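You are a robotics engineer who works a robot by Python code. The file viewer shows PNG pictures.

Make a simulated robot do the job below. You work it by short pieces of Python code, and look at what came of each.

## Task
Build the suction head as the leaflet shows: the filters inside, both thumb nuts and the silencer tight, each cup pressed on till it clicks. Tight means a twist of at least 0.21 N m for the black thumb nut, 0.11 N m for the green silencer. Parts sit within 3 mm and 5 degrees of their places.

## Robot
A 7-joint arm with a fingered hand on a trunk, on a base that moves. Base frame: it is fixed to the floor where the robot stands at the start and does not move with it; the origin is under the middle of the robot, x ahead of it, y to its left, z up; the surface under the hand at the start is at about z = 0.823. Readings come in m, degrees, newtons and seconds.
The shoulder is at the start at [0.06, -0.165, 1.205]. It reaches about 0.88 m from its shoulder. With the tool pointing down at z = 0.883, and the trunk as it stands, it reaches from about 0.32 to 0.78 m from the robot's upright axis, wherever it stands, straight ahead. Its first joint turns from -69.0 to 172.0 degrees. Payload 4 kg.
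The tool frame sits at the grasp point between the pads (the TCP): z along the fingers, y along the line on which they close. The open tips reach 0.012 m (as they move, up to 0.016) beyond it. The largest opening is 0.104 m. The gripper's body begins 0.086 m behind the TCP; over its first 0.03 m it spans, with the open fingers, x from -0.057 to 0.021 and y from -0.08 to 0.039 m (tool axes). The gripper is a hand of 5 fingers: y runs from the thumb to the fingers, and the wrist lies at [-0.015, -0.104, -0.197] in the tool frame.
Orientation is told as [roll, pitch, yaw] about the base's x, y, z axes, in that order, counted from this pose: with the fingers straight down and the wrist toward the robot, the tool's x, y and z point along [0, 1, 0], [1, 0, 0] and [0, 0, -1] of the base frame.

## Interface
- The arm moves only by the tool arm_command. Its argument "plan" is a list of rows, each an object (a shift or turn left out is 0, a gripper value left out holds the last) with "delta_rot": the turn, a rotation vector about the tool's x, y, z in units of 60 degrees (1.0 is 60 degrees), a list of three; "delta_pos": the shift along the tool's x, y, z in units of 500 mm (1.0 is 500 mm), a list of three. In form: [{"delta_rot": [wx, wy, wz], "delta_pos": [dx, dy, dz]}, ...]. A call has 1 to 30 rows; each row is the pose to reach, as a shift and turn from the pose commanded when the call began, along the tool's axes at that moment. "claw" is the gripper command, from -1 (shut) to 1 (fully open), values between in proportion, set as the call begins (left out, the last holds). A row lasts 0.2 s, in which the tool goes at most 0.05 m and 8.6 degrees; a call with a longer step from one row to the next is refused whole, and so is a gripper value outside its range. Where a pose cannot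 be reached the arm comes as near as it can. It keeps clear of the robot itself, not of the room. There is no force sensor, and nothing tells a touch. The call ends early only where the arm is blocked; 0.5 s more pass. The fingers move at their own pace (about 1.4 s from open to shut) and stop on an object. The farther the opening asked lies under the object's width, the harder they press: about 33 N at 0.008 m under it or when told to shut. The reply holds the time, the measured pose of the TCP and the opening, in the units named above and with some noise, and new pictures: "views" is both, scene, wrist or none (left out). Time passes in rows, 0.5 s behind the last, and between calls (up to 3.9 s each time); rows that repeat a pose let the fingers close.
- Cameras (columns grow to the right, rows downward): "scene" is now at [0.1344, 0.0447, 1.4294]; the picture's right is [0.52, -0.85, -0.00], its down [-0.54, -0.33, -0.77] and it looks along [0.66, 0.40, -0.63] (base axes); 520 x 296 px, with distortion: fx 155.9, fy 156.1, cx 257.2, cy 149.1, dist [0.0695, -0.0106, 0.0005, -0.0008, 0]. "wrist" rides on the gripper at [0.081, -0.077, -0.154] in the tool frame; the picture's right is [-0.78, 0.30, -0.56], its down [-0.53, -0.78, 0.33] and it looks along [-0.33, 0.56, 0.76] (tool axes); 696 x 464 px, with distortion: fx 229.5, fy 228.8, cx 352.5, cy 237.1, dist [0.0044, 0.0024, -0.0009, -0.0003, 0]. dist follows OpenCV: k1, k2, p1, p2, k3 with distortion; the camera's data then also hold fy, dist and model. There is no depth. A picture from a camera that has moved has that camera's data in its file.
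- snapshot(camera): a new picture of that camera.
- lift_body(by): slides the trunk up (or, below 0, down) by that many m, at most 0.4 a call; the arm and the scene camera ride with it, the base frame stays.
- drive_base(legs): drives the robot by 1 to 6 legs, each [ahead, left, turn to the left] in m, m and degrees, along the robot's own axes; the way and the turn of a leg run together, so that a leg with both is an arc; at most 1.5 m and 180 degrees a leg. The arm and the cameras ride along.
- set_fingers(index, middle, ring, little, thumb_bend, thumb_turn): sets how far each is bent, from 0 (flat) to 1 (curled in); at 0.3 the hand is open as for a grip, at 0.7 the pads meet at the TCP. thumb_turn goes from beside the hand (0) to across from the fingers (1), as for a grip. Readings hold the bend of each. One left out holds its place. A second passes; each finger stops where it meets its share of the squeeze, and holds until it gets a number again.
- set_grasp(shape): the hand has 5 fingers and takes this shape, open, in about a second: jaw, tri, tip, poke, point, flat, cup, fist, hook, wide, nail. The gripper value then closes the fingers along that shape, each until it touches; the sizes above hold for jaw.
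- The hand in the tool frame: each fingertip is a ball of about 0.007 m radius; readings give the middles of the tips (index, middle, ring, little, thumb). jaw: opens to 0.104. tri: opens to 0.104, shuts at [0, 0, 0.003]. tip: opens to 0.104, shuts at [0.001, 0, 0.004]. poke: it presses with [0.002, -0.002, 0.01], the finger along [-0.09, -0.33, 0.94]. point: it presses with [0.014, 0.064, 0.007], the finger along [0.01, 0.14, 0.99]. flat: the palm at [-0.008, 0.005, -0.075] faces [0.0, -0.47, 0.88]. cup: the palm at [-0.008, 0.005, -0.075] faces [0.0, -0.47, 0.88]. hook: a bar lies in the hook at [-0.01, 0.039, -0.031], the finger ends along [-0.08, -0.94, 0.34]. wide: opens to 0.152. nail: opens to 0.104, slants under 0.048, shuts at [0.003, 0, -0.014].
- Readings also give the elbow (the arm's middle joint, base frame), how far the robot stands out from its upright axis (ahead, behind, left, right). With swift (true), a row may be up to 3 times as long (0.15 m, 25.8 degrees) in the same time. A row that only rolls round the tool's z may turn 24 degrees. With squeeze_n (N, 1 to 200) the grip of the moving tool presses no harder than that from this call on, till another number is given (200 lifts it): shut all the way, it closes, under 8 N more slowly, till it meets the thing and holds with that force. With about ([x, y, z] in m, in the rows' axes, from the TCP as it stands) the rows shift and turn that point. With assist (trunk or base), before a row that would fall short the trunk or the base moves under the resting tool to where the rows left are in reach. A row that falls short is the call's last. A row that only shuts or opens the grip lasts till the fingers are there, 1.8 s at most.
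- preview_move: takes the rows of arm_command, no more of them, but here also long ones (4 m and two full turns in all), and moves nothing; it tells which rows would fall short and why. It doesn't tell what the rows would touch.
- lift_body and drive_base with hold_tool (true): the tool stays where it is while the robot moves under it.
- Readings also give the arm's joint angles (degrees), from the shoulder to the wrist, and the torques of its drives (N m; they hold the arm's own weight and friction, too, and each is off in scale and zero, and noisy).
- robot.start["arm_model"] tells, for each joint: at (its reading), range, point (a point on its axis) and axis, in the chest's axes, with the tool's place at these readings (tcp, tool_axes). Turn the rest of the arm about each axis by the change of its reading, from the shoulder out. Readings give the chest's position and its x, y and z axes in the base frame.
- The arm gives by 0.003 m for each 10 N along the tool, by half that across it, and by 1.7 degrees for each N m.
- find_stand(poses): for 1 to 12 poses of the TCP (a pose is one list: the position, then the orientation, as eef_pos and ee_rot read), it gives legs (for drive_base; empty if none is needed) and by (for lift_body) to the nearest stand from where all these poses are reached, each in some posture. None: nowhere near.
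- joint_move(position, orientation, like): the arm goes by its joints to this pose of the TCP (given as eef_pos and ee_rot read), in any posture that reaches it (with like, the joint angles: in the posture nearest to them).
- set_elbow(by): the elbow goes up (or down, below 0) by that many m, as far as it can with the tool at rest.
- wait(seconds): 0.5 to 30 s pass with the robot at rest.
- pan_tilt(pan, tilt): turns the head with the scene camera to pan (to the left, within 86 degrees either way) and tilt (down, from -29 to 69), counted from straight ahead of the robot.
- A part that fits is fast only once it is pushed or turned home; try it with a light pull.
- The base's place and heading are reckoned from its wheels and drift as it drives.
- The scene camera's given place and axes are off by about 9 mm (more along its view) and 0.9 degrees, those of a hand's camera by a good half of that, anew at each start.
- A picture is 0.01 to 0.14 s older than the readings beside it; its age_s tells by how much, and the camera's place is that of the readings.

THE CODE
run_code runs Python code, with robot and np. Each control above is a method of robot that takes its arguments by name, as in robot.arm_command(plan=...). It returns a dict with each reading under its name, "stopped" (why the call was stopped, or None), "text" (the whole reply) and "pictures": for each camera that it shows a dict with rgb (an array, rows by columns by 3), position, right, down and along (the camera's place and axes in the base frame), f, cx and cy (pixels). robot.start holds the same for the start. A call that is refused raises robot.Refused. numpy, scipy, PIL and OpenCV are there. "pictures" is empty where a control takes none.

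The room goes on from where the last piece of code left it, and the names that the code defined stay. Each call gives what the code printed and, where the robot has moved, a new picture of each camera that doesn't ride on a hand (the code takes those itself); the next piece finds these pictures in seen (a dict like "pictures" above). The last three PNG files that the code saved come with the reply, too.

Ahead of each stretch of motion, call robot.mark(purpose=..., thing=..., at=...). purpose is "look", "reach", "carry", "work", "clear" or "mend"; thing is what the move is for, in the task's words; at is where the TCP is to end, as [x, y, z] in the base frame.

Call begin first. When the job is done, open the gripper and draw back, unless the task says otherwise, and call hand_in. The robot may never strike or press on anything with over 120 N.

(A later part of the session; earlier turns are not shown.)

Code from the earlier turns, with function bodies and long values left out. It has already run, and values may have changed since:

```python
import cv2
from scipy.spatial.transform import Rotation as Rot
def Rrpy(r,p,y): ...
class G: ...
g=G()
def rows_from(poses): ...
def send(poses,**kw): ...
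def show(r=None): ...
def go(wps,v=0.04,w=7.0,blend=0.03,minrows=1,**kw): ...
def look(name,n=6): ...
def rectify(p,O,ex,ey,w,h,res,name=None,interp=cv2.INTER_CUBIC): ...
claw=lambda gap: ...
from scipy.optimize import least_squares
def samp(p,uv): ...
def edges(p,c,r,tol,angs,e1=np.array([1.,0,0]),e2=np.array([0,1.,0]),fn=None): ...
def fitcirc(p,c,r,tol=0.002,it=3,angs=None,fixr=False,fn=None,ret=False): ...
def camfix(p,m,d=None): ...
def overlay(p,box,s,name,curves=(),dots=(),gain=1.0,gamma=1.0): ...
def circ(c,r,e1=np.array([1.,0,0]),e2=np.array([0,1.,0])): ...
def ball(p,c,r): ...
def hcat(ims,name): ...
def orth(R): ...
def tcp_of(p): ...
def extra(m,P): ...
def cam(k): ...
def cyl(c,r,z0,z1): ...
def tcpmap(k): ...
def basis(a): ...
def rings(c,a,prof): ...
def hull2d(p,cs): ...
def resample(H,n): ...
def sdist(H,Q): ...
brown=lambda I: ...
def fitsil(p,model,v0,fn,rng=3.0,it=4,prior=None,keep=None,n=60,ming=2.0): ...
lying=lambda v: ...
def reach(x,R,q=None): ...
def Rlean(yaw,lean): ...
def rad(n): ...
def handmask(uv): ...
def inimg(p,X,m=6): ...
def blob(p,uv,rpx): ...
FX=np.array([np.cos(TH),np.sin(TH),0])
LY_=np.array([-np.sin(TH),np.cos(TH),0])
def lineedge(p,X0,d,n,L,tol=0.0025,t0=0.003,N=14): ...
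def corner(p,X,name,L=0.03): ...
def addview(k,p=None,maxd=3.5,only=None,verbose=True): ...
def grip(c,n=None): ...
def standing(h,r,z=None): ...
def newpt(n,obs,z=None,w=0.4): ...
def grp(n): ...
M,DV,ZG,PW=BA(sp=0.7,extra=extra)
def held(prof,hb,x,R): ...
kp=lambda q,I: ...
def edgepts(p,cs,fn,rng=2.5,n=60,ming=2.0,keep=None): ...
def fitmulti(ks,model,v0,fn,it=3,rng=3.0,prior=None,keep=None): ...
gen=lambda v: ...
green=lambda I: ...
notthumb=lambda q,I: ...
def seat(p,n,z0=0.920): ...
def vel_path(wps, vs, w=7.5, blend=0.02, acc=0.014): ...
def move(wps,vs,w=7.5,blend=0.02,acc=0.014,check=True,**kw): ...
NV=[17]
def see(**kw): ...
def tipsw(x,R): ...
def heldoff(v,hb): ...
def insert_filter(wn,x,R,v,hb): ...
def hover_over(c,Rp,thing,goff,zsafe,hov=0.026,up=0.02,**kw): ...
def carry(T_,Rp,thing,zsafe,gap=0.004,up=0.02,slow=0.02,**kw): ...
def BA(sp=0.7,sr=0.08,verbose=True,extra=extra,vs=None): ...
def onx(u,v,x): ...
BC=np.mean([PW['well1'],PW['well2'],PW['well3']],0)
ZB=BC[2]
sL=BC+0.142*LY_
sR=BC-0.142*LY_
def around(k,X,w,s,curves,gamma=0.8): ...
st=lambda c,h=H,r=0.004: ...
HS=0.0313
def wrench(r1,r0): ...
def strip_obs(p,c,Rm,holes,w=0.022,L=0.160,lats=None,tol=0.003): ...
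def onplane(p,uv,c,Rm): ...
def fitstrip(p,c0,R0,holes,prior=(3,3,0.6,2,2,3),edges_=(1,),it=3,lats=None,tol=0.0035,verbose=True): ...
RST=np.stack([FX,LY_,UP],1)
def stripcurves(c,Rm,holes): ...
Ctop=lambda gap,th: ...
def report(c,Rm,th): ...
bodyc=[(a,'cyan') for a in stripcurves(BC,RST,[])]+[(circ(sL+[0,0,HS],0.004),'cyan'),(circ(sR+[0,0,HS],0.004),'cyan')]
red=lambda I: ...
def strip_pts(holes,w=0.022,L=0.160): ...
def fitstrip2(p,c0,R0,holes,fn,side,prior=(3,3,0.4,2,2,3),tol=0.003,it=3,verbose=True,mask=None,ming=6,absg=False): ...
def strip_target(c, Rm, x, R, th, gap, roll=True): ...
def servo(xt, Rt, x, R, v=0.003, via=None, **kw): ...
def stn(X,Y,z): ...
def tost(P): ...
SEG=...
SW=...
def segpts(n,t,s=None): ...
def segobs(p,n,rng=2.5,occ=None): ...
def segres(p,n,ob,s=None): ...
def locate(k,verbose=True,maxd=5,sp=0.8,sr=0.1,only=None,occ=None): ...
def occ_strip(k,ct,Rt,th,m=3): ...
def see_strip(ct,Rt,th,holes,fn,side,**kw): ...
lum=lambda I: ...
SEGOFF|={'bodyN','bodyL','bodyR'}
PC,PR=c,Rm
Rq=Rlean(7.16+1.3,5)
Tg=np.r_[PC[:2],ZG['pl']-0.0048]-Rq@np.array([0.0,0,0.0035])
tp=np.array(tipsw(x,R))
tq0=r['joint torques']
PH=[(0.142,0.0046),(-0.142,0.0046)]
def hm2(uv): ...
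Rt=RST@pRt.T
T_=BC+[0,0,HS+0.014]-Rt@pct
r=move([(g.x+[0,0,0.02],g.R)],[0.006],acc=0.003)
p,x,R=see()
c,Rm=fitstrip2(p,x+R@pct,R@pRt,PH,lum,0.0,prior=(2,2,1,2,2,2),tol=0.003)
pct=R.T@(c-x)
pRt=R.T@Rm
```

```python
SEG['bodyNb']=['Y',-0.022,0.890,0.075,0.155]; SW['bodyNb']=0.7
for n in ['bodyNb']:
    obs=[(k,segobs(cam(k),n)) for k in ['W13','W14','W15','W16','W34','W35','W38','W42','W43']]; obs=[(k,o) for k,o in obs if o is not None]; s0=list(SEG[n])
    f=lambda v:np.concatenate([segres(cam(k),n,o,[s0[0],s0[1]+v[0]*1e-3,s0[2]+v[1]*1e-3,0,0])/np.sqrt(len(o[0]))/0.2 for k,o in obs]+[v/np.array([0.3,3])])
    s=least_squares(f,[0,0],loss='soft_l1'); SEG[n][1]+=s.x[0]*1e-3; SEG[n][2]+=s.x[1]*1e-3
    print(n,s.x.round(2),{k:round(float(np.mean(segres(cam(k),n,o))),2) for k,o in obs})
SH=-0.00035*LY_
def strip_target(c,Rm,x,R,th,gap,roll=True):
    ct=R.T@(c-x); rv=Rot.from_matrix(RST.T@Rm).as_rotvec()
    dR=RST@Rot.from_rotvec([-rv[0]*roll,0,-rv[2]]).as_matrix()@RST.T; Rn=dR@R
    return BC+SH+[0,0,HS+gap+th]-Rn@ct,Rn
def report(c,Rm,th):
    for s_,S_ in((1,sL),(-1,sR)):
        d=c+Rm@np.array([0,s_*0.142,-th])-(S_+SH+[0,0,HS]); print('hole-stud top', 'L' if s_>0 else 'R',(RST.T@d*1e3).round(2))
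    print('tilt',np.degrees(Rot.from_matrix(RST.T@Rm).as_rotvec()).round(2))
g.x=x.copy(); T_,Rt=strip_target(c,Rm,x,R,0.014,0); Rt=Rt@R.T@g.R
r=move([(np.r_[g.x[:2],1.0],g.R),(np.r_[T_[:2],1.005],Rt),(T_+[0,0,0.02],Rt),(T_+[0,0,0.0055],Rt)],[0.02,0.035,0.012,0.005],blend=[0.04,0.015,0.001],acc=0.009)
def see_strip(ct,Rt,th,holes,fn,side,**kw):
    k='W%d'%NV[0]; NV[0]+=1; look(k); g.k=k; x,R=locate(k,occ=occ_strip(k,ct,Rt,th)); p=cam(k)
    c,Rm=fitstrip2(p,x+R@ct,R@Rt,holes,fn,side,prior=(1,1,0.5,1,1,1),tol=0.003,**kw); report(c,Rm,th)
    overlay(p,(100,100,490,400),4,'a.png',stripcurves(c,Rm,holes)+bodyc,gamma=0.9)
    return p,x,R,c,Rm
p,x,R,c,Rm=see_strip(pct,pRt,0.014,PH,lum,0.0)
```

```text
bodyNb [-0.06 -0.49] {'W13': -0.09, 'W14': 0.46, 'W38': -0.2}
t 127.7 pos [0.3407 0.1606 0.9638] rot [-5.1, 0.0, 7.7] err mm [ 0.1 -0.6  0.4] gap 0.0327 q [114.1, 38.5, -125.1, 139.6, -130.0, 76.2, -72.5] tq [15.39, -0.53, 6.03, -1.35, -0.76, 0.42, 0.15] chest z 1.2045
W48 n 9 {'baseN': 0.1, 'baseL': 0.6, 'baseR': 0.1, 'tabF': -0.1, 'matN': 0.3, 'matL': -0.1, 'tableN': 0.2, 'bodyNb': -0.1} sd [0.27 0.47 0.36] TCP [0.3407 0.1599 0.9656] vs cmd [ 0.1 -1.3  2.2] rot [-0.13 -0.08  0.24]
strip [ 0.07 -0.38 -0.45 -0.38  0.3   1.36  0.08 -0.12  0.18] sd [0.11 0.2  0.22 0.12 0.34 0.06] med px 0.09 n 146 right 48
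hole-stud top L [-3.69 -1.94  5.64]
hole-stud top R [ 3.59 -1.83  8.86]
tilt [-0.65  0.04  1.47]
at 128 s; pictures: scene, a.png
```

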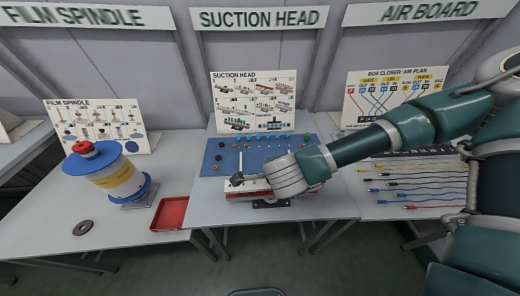

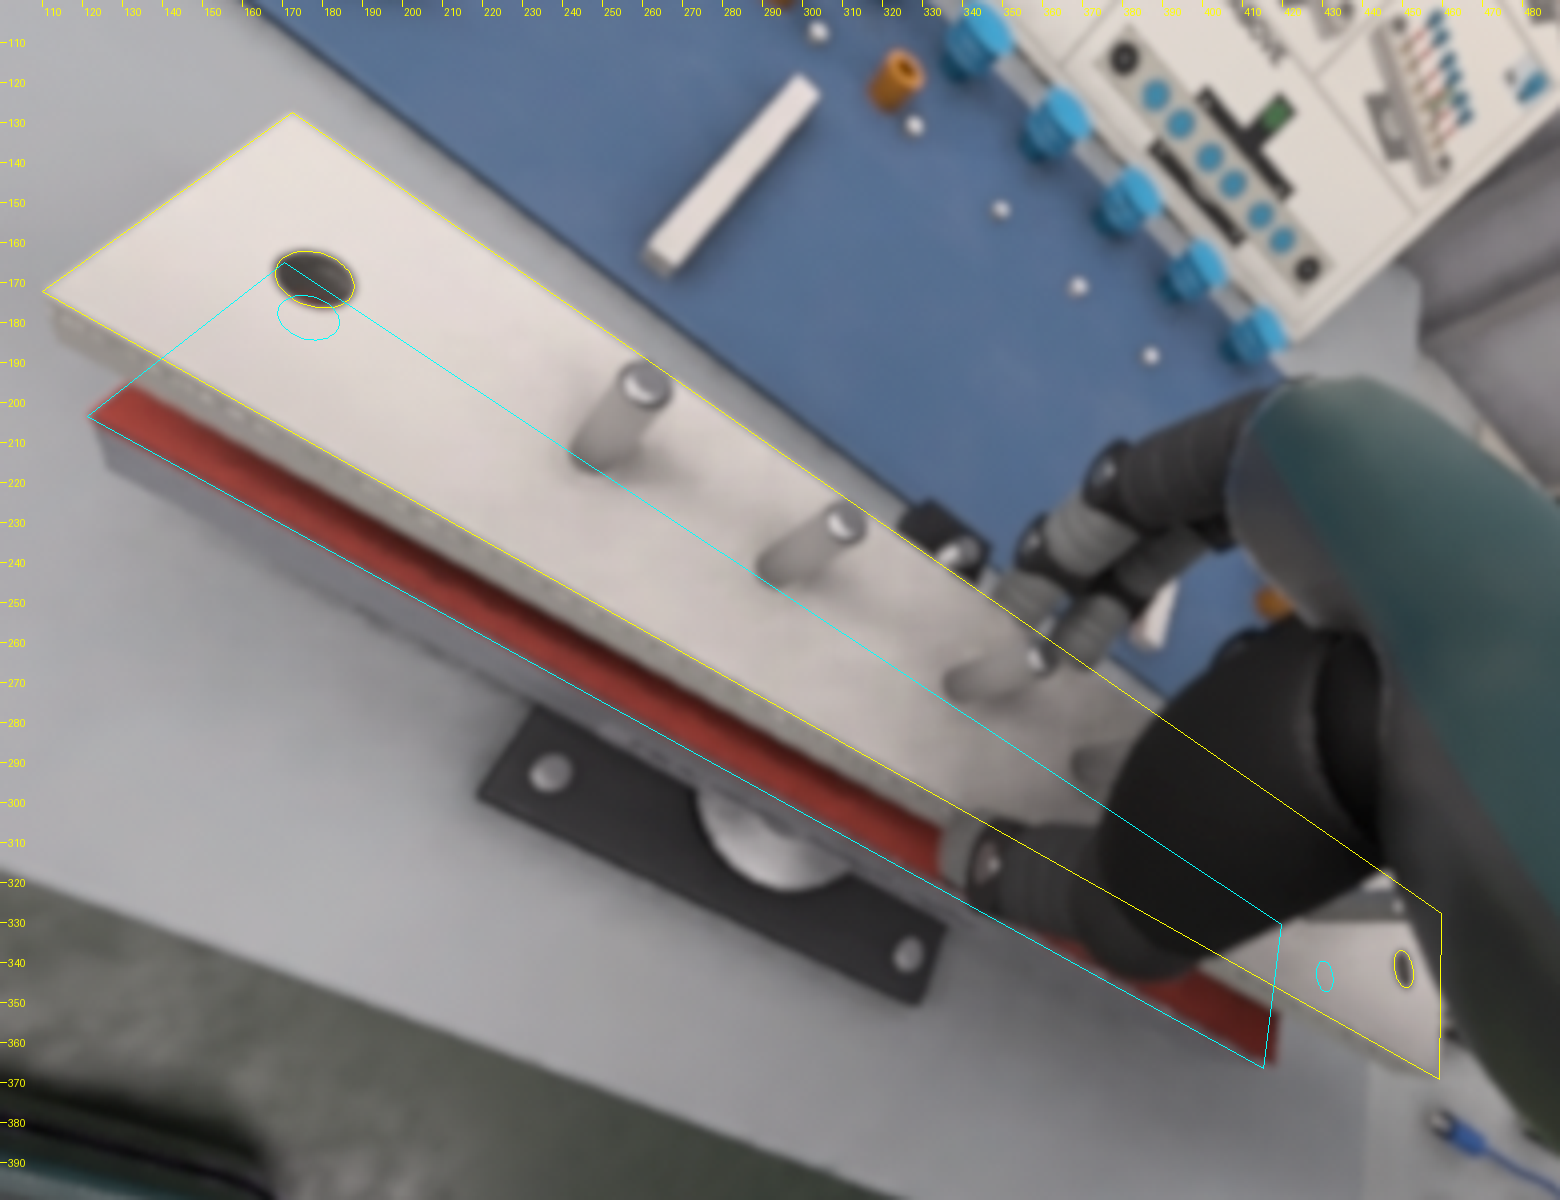

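```python
pct=R.T@(c-x); pRt=R.T@Rm; g.x=x.copy()
xt,Rt=strip_target(c,Rm,x,R,0.014,0.0025)
r=servo(xt,Rt,x,R,0.002,w=0.6)
p,x,R,c,Rm=see_strip(pct,pRt,0.014,PH,lum,0.0)
```

```text
t 129.0 pos [0.34   0.1627 0.9604] rot [-4.5, 0.1, 6.1] err mm [-0.6  1.1 -0.4] gap 0.0327 q [113.2, 38.1, -124.9, 139.2, -130.1, 76.8, -70.7] tq [15.13, -0.7, 5.77, -1.38, -0.79, 0.28, 0.1] chest z 1.2045
W49 n 10 {'baseN': -0.0, 'baseL': 0.6, 'baseR': 0.1, 'tabF': -0.1, 'matN': 0.3, 'matL': -0.0, 'tableN': 0.1} sd [0.3  0.43 0.36] TCP [0.3406 0.162  0.9606] vs cmd [-0.   0.4 -0.3] rot [-0.06  0.14  0.16]
strip [ 0.01  0.09 -0.11 -0.04 -0.05 -0.08  0.1  -0.11  0.2 ] sd [0.11 0.2  0.21 0.13 0.36 0.06] med px 0.08 n 136 right 38
hole-stud top L [0.39 0.54 2.25]
hole-stud top R [-0.4   0.55  2.  ]
tilt [ 0.05  0.2  -0.16]
at 129 s; pictures: scene, a.png
```

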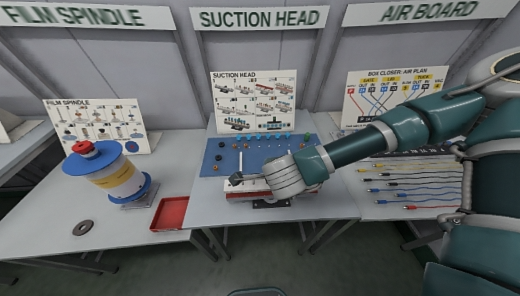

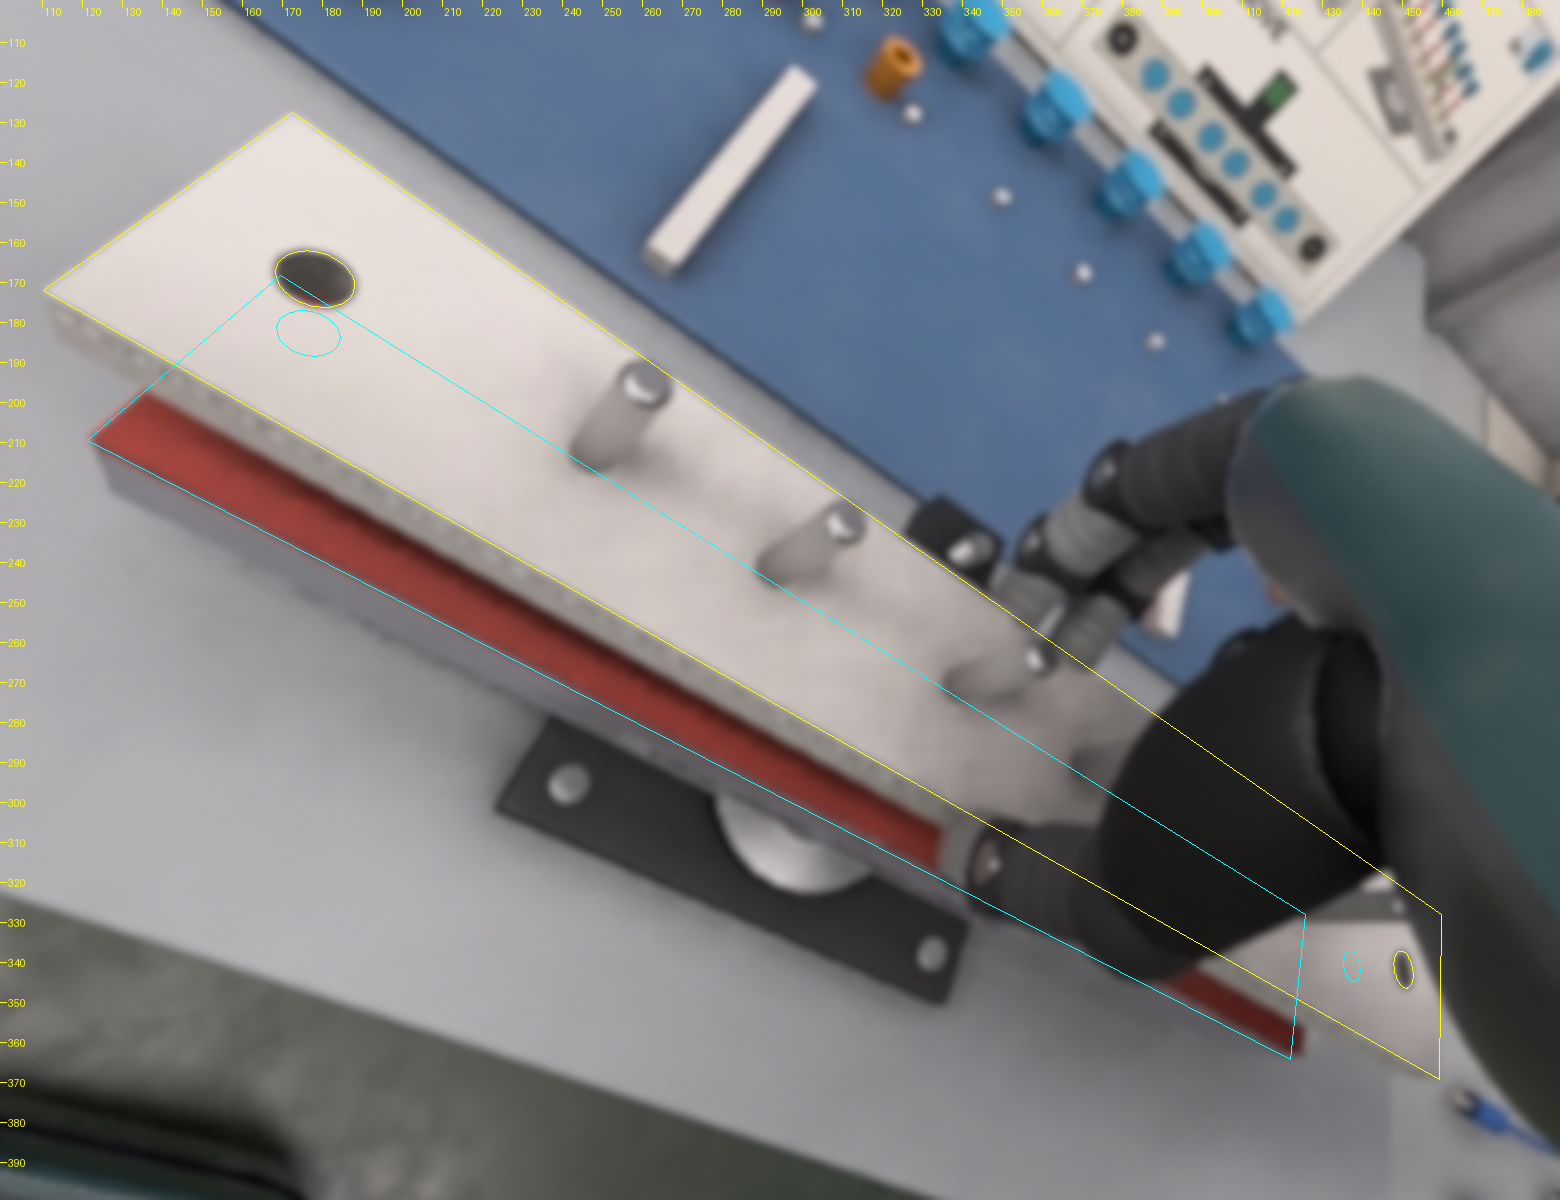

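```python
pct=R.T@(c-x); pRt=R.T@Rm; tq0=r['joint torques']
dR=Rot.from_euler('z',0.1,degrees=True).as_matrix()
r=move([(g.x-0.0004*LY_+[0,0,-0.001],dR@g.R),(g.x-0.0004*LY_+[0,0,-0.008],dR@g.R)],[0.001,0.0015],acc=0.001,blend=0.0003); print(wrench(r,dict(r,**{'joint torques':tq0})))
p,x,R,c,Rm=see_strip(pct,pRt,0.014,PH,lum,0.0)
```

```text
t 130.8 pos [0.3405 0.1623 0.956 ] rot [-4.3, -0.2, 6.2] err mm [-0.1  1.1  3.2] gap 0.033 q [112.4, 37.8, -125.2, 138.8, -131.2, 76.8, -70.4] tq [11.25, -1.3, 3.1, -1.91, 0.0, -0.43, 0.11] chest z 1.2049
[-3.12 -2.11 12.03  0.1  -0.36  0.09]
W50 n 10 {'baseN': -0.0, 'baseL': 0.6, 'baseR': 0.2, 'tabF': -0.1, 'matN': 0.3, 'matL': 0.0, 'tableN': 0.1, 'bodyNb': -0.1} sd [0.27 0.45 0.37] TCP [0.3404 0.1621 0.9572] vs cmd [-0.2  0.9  4.4] rot [ 0.   -0.07  0.09]
strip [-0.32  0.41  0.99 -0.41 -0.1  -1.02  0.08 -0.13  0.29] sd [0.13 0.22 0.23 0.14 0.34 0.07] med px 0.07 n 134 right 37
hole-stud top L [ 2.52  0.95 -1.06]
hole-stud top R [-3.21  1.01  0.58]
tilt [-0.33 -0.05 -1.15]
at 131 s; pictures: scene, a.png
```

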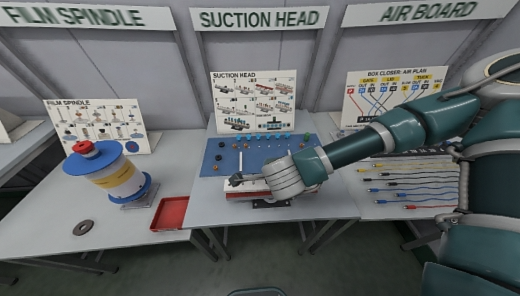

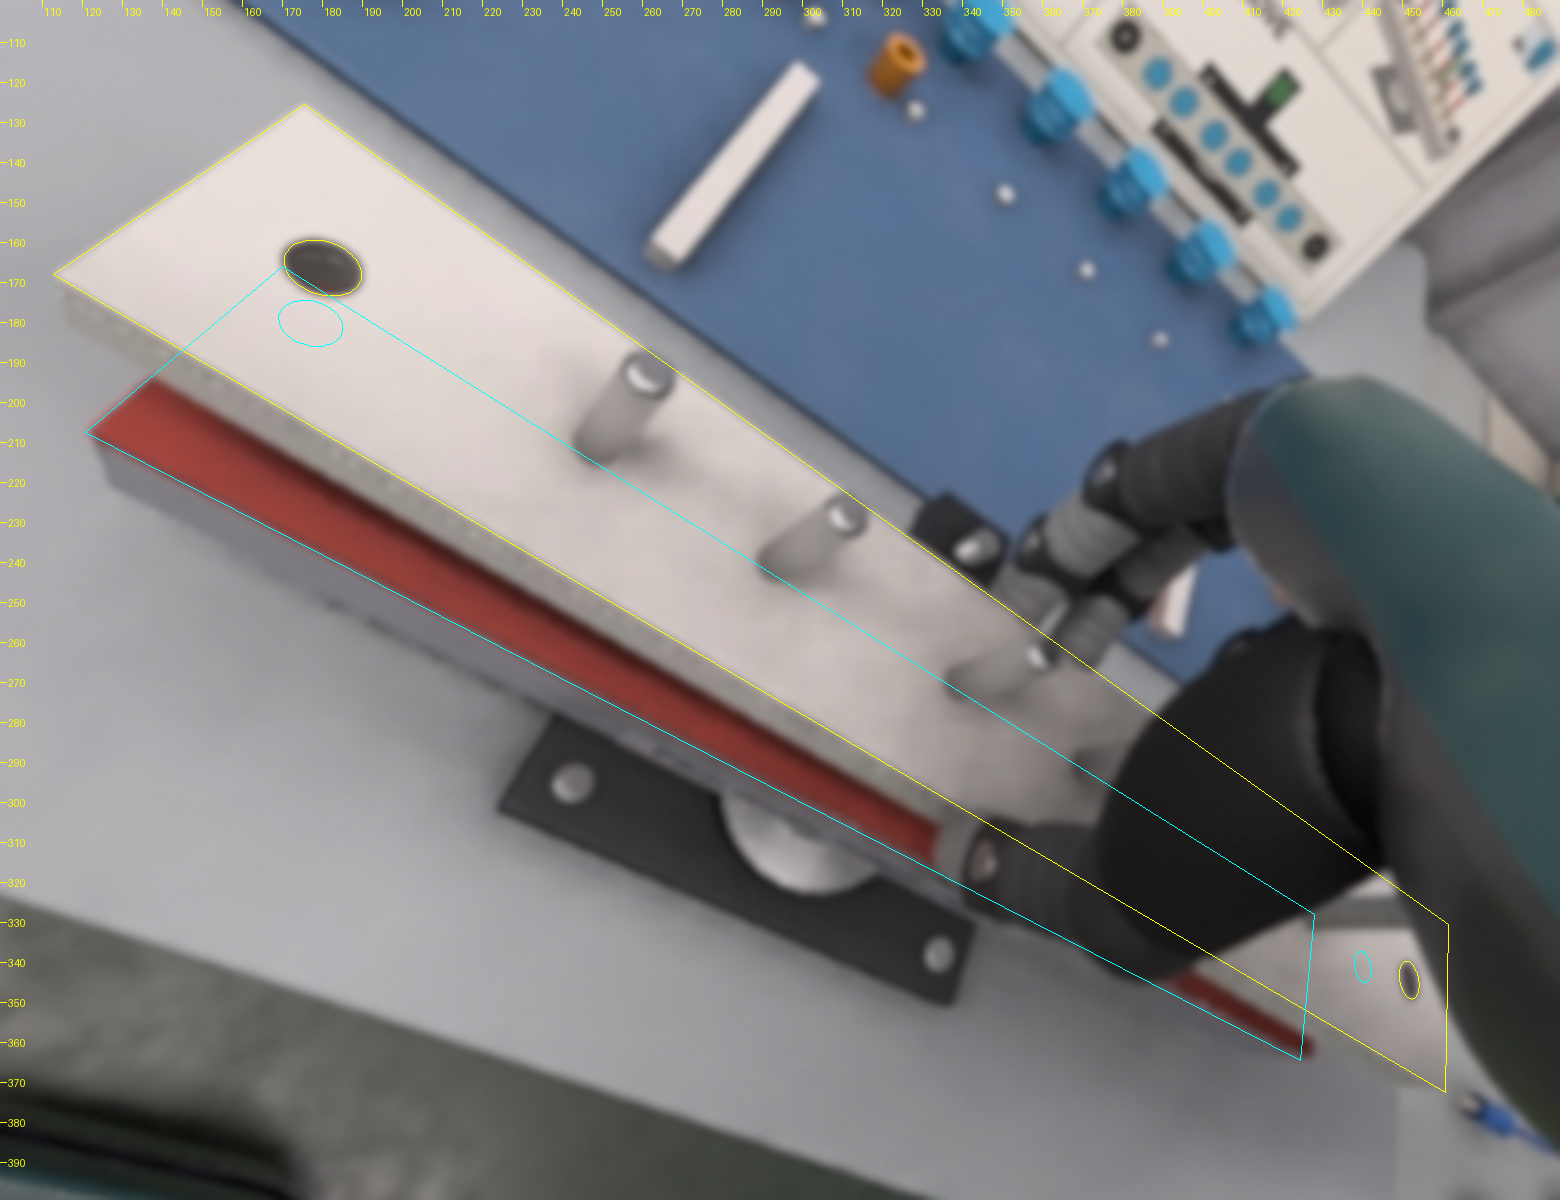

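```python
for r_ in g.log[-6:]: print(r_['time'],r_['finger_gap'],r_['fingertips'][0],r_['fingertips'][1],r_['fingertips'][4],r_['bend'])
ims=[overlay(cam(k),(325,205,405,335),5,None,gamma=0.7) for k in('W47','W48','W49','W50')]; hcat(ims,'a.png')
```

```text
120.2 0.0621 [0.0094, 0.0385, 0.0044] [-0.0079, 0.0378, 0.0043] [0.0001, -0.0395, 0.0028] [0.46, 0.46, 0.95, 0.96, 0.47, 1.0]
121.9 0.0339 [0.0087, 0.0252, 0.0041] [-0.0099, 0.0252, 0.0034] [0.0008, -0.027, 0.0025] [0.56, 0.56, 0.98, 0.99, 0.55, 1.0]
123.5 0.0335 [0.0086, 0.0255, 0.004] [-0.009, 0.0254, 0.004] [0.0008, -0.027, 0.0025] [0.56, 0.56, 1.0, 1.0, 0.55, 1.0]
127.7 0.0327 [0.0081, 0.0243, 0.0042] [-0.009, 0.0254, 0.004] [-0.0011, -0.0273, 0.0024] [0.56, 0.56, 1.0, 1.0, 0.58, 1.0]
129.0 0.0327 [0.0081, 0.0243, 0.0042] [-0.009, 0.0254, 0.004] [-0.0011, -0.0273, 0.0024] [0.56, 0.56, 1.0, 1.0, 0.58, 1.0]
130.8 0.033 [0.0081, 0.0243, 0.0042] [-0.0091, 0.0255, 0.004] [0.0003, -0.0273, 0.0036] [0.56, 0.57, 1.0, 1.0, 0.55, 1.0]
at 131 s; pictures: a.png
```

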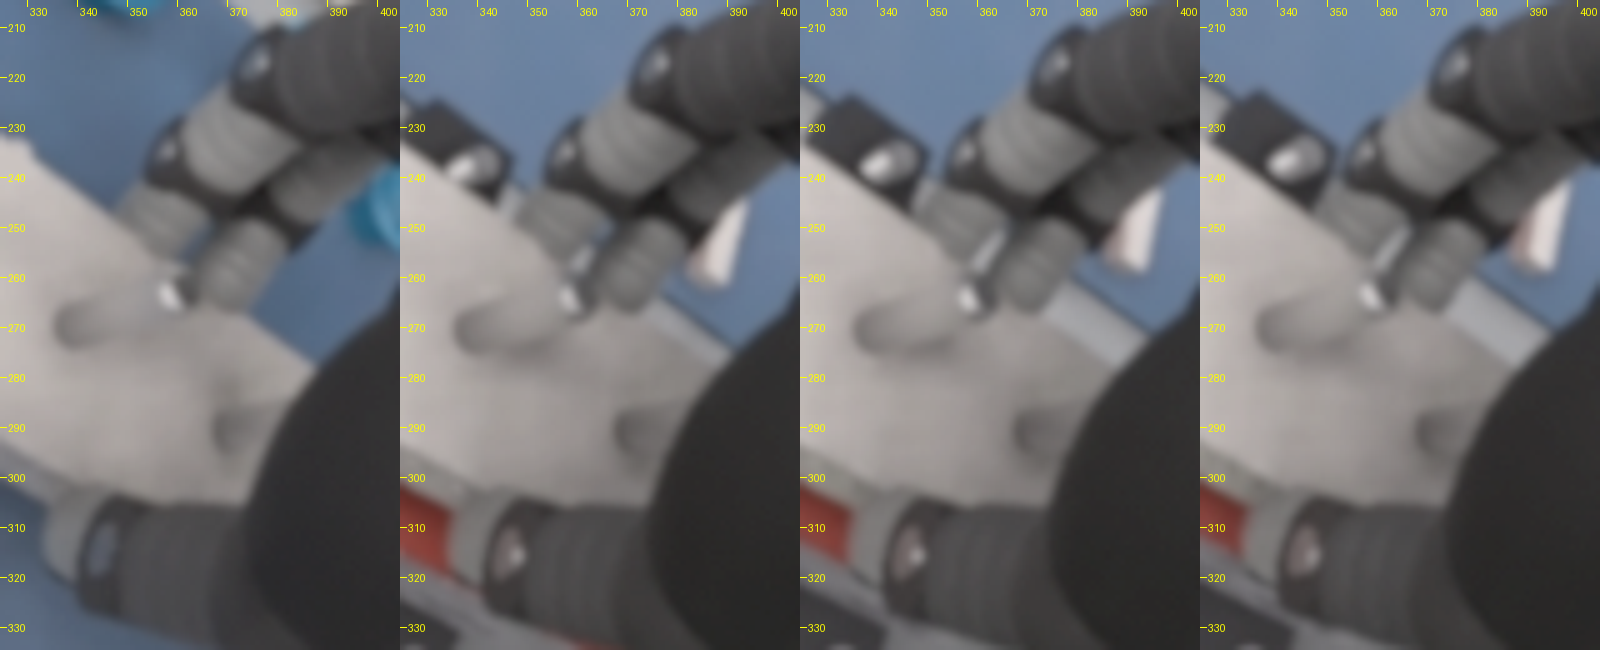

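```python
robot.mark(purpose='mend',thing='plate',at=(T_-[0,0,0.028]).round(4).tolist())
pct=R.T@(c-x); pRt=R.T@Rm
dR=Rot.from_rotvec(-FX*np.radians(0.7)).as_matrix()@Rot.from_euler('z',0.6,degrees=True).as_matrix()
r=move([(g.x+[0,0,0.006],g.R),(g.x-0.0008*LY_+[0,0,0.0075],dR@g.R)],[0.002,0.001],acc=0.001,blend=0.0005,w=0.5); print(wrench(r,dict(r,**{'joint torques':tq0})),r['fingertips'][4])
p,x,R,c,Rm=see_strip(pct,pRt,0.014,PH,lum,0.0)
```

```text
t 132.6 pos [0.3412 0.1612 0.9586] rot [-4.9, 0.2, 6.6] err mm [ 0.5  0.8 -1.7] gap 0.0324 q [113.1, 38.1, -125.0, 139.0, -130.2, 76.7, -71.5] tq [15.64, 0.56, 6.44, -1.01, -0.58, 0.39, 0.06] chest z 1.204
[ 0.98  4.15 -4.29 -0.96 -0.49 -0.32] [0.0003, -0.0273, 0.0036]
W51 n 10 {'baseN': 0.0, 'baseL': 0.4, 'baseR': 0.1, 'tabF': -0.1, 'matN': 0.3, 'matL': 0.0, 'tableN': 0.1, 'bodyNb': -0.2} sd [0.26 0.42 0.35] TCP [0.341  0.1608 0.9595] vs cmd [ 0.3  0.4 -0.8] rot [ 0.17  0.31 -0.02]
strip [ 0.19  0.57 -1.04  0.11  0.05 -0.01  0.09 -0.14  0.33] sd [0.13 0.22 0.24 0.14 0.36 0.07] med px 0.08 n 136 right 37
hole-stud top L [ 1.9   0.02 -0.76]
hole-stud top R [-1.38  0.06  2.76]
tilt [-0.71  0.34 -0.66]
at 133 s; pictures: scene, a.png
```

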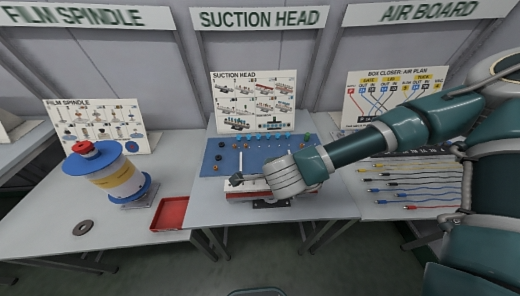

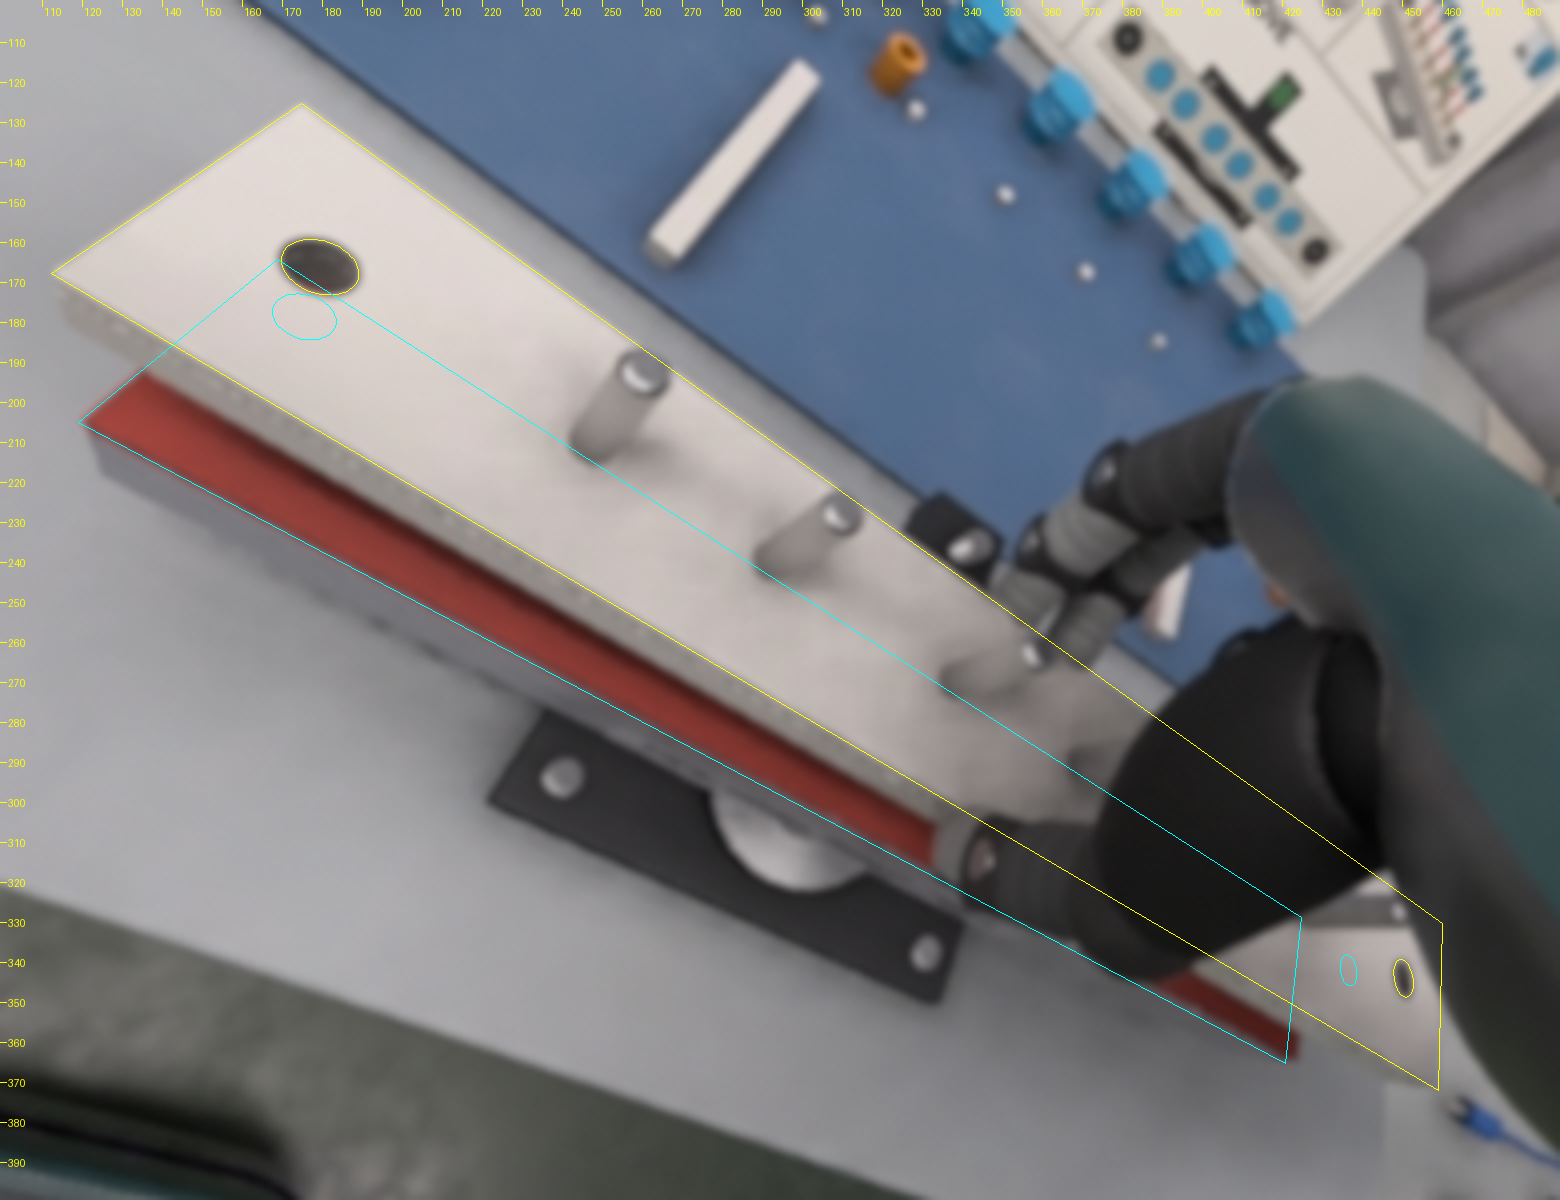

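```python
pct=R.T@(c-x); pRt=R.T@Rm; tq1=r['joint torques']
dR=Rot.from_euler('z',0.6,degrees=True).as_matrix()
r=move([(g.x-0.0003*FX+[0,0,0.0003],dR@g.R),(g.x-0.0003*FX+[0,0,-0.0025],dR@g.R)],[0.0006,0.001],acc=0.001,blend=0.0002,w=0.3); print(wrench(r,dict(r,**{'joint torques':tq0})),r['fingertips'][4])
p,x,R,c,Rm=see_strip(pct,pRt,0.014,PH,lum,0.0)
```

```text
t 134.3 pos [0.3396 0.1596 0.9562] rot [-5.3, 0.2, 7.1] err mm [-0.8 -0.7 -1.6] gap 0.0324 q [112.9, 37.7, -125.8, 139.0, -131.0, 76.4, -71.4] tq [15.07, 0.02, 6.02, -1.19, -0.75, 0.25, 0.07] chest z 1.2065
[ 0.34  2.46 -1.07 -0.69 -0.15 -0.26] [0.0003, -0.0273, 0.0036]
W52 n 10 {'baseN': 0.0, 'baseL': 0.5, 'baseR': 0.1, 'tabF': -0.1, 'matN': 0.3, 'matL': 0.1, 'tableN': 0.1, 'bodyNb': -0.1} sd [0.25 0.46 0.33] TCP [0.3407 0.1603 0.9572] vs cmd [ 0.2 -0.  -0.6] rot [-0.25  0.3  -0.13]
strip [-0.    0.02 -0.03  0.12  0.03 -0.02  0.09 -0.14  0.32] sd [0.11 0.19 0.2  0.11 0.34 0.06] med px 0.08 n 140 right 41
hole-stud top L [ 0.35 -0.46 -3.8 ]
hole-stud top R [-0.62 -0.41  1.18]
tilt [-1.    0.38 -0.2 ]
at 134 s; pictures: scene, a.png
```

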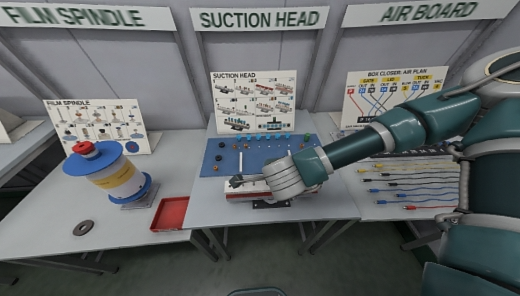

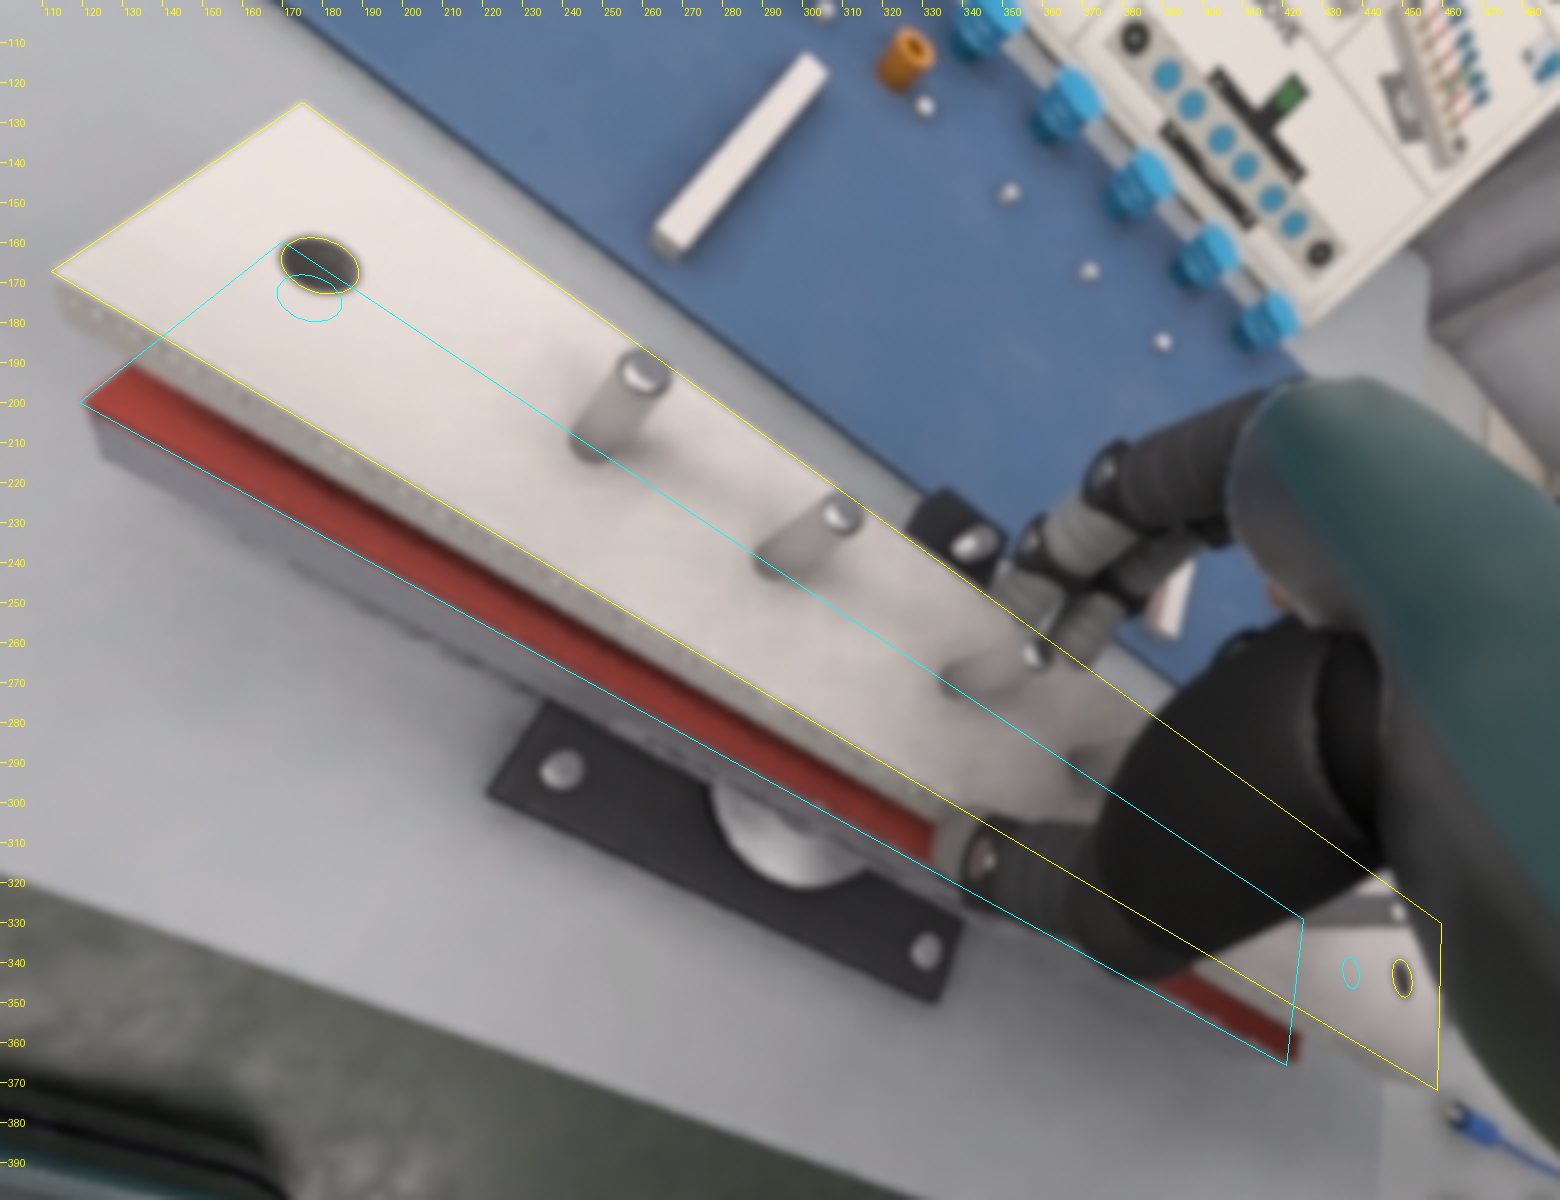

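```python
pct=R.T@(c-x); pRt=R.T@Rm
dRz=Rot.from_euler('z',0.2,degrees=True).as_matrix(); dRx=Rot.from_rotvec(FX*np.radians(0.8)).as_matrix(); x1=g.x+0.0002*FX+0.0002*LY_
r=move([(x1,dRz@g.R),(x1+[0,0,-0.003],dRx@dRz@g.R)],[0.0006,0.001],acc=0.001,blend=0.0002,w=0.3); print(wrench(r,dict(r,**{'joint torques':tq0})),r['fingertips'][4])
p,x,R,c,Rm=see_strip(pct,pRt,0.014,PH,lum,0.0)
```

```text
t 135.7 pos [0.3395 0.1616 0.9538] rot [-4.1, -0.2, 7.6] err mm [-1.1  1.  -1. ] gap 0.0324 q [112.2, 38.6, -126.2, 139.3, -133.0, 75.5, -71.1] tq [14.63, -1.0, 6.13, -0.58, -0.71, 0.44, 0.1] chest z 1.2065
[ 2.84 -1.77  0.24  0.26  0.53  0.33] [0.0003, -0.0273, 0.0036]
W53 n 9 {'baseN': -0.0, 'baseL': 0.4, 'baseR': 0.0, 'tabF': -0.1, 'matN': 0.3, 'matL': 0.1, 'tableN': 0.1, 'bodyNb': -0.1} sd [0.26 0.39 0.35] TCP [0.3409 0.1613 0.9543] vs cmd [ 0.3  0.7 -0.5] rot [ 0.11 -0.07  0.18]
strip [ 0.03 -0.02  0.05 -0.27 -0.01  0.    0.06 -0.12  0.32] sd [0.11 0.21 0.2  0.13 0.34 0.06] med px 0.08 n 137 right 38
hole-stud top L [-0.45  0.72 -4.5 ]
hole-stud top R [ 1.1   0.73 -3.72]
tilt [-0.16 -0.01  0.31]
at 136 s; pictures: scene, a.png
```

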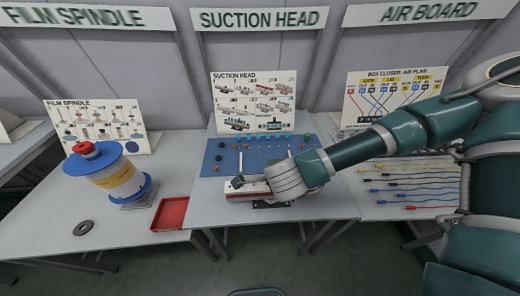

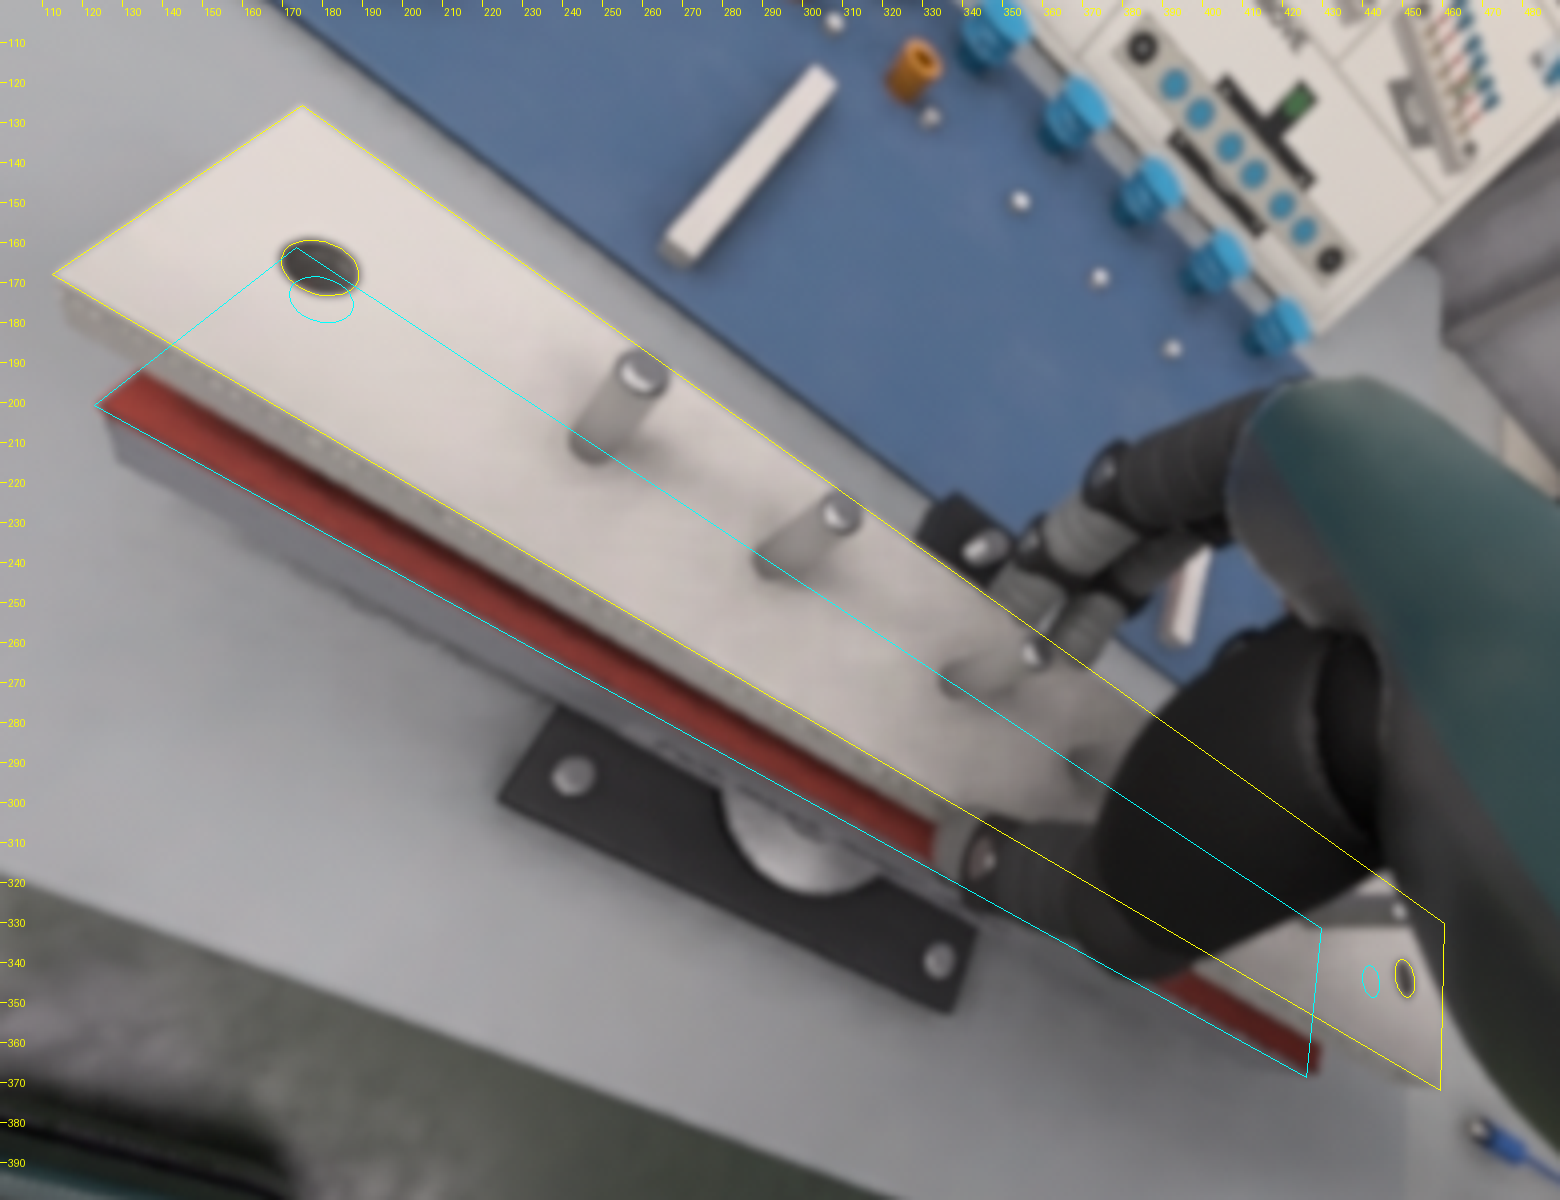

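```python
pct=R.T@(c-x); pRt=R.T@Rm
dRz=Rot.from_euler('z',-0.15,degrees=True).as_matrix(); x1=g.x-0.0003*FX-0.0003*LY_
r=move([(x1+[0,0,-0.003],dRz@g.R),(x1+[0,0,-0.013],dRz@g.R)],[0.002,0.0025],acc=0.0015,blend=0.001); F=wrench(r,dict(r,**{'joint torques':tq0})); print(F)
p,x,R,c,Rm=see_strip(pct,pRt,0.014,PH,lum,0.0)
left=c[2]-(ZB+0.017); print('left to go',left)
if F[2]<7 and left<0.0135 and abs(Rot.from_matrix(RST.T@Rm).as_rotvec()[0])<np.radians(0.9):
    pct=R.T@(c-x); pRt=R.T@Rm; d=RST.T@(c-BC-SH)
    r=move([(g.x-0.5*d[0]*FX-0.5*d[1]*LY_+[0,0,-left-0.0007],g.R)],[0.002],acc=0.0015); F=wrench(r,dict(r,**{'joint torques':tq0})); print(F)
    p,x,R,c,Rm=see_strip(pct,pRt,0.014,PH,lum,0.0); print('left to go',c[2]-(ZB+0.017))
```

```text
t 137.6 pos [0.34   0.1605 0.9413] rot [-4.3, -0.1, 7.5] err mm [-0.4  0.3 -0.5] gap 0.0322 q [110.2, 38.1, -127.2, 138.7, -135.5, 75.7, -70.1] tq [14.76, -0.31, 5.62, -0.59, -0.72, 0.45, 0.07] chest z 1.2065
[ 2.73  1.89 -0.04 -0.37  0.5  -0.08]
W54 n 9 {'baseN': 0.0, 'baseL': 0.4, 'baseR': 0.0, 'tabF': -0.1, 'matN': 0.3, 'matL': 0.0, 'tableN': 0.1, 'bodyNb': -0.1} sd [0.23 0.39 0.34] TCP [0.3407 0.1601 0.9419] vs cmd [ 0.3 -0.1  0.1] rot [-0.09 -0.03  0.29]
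strip [ 0.15 -0.41 -0.08  0.21 -0.5  -0.19 -0.14 -0.2   0.1 ] sd [0.12 0.22 0.22 0.15 0.39 0.07] med px 0.1 n 132 right 34
hole-stud top L [  0.02  -0.83 -17.15]
hole-stud top R [  0.37  -0.83 -16.11]
tilt [-0.21 -0.46  0.07]
left to go 0.011669109686614831
t 139.3 pos [0.3396 0.1605 0.9296] rot [-4.3, -0.2, 7.5] err mm [-0.7 -0.1  0.2] gap 0.0319 q [108.3, 37.6, -127.9, 138.3, -137.8, 75.9, -69.1] tq [13.96, -0.45, 4.73, -0.86, -0.42, 0.14, 0.1] chest z 1.2066
[ 1.43  1.83  2.56 -0.37  0.14 -0.16]
W55 n 10 {'baseN': 0.0, 'baseL': 0.5, 'baseR': 0.1, 'tabF': -0.1, 'matN': 0.3, 'matL': -0.1, 'tableN': 0.0, 'bodyNb': -0.0} sd [0.21 0.41 0.34] TCP [0.3402 0.1603 0.9305] vs cmd [-0.1 -0.3  1. ] rot [-0.13 -0.09  0.31]
strip [ 0.12 -0.18  0.   -0.06 -0.01 -0.08 -0.05 -0.14 -0.18] sd [0.12 0.23 0.23 0.13 0.39 0.07] med px 0.1 n 130 right 34
hole-stud top L [ -0.21  -0.83 -28.84]
hole-stud top R [ -0.18  -0.83 -27.25]
tilt [-0.32 -0.51  0.01]
left to go 0.00025370445372052686
at 139 s; pictures: scene, a.png
```

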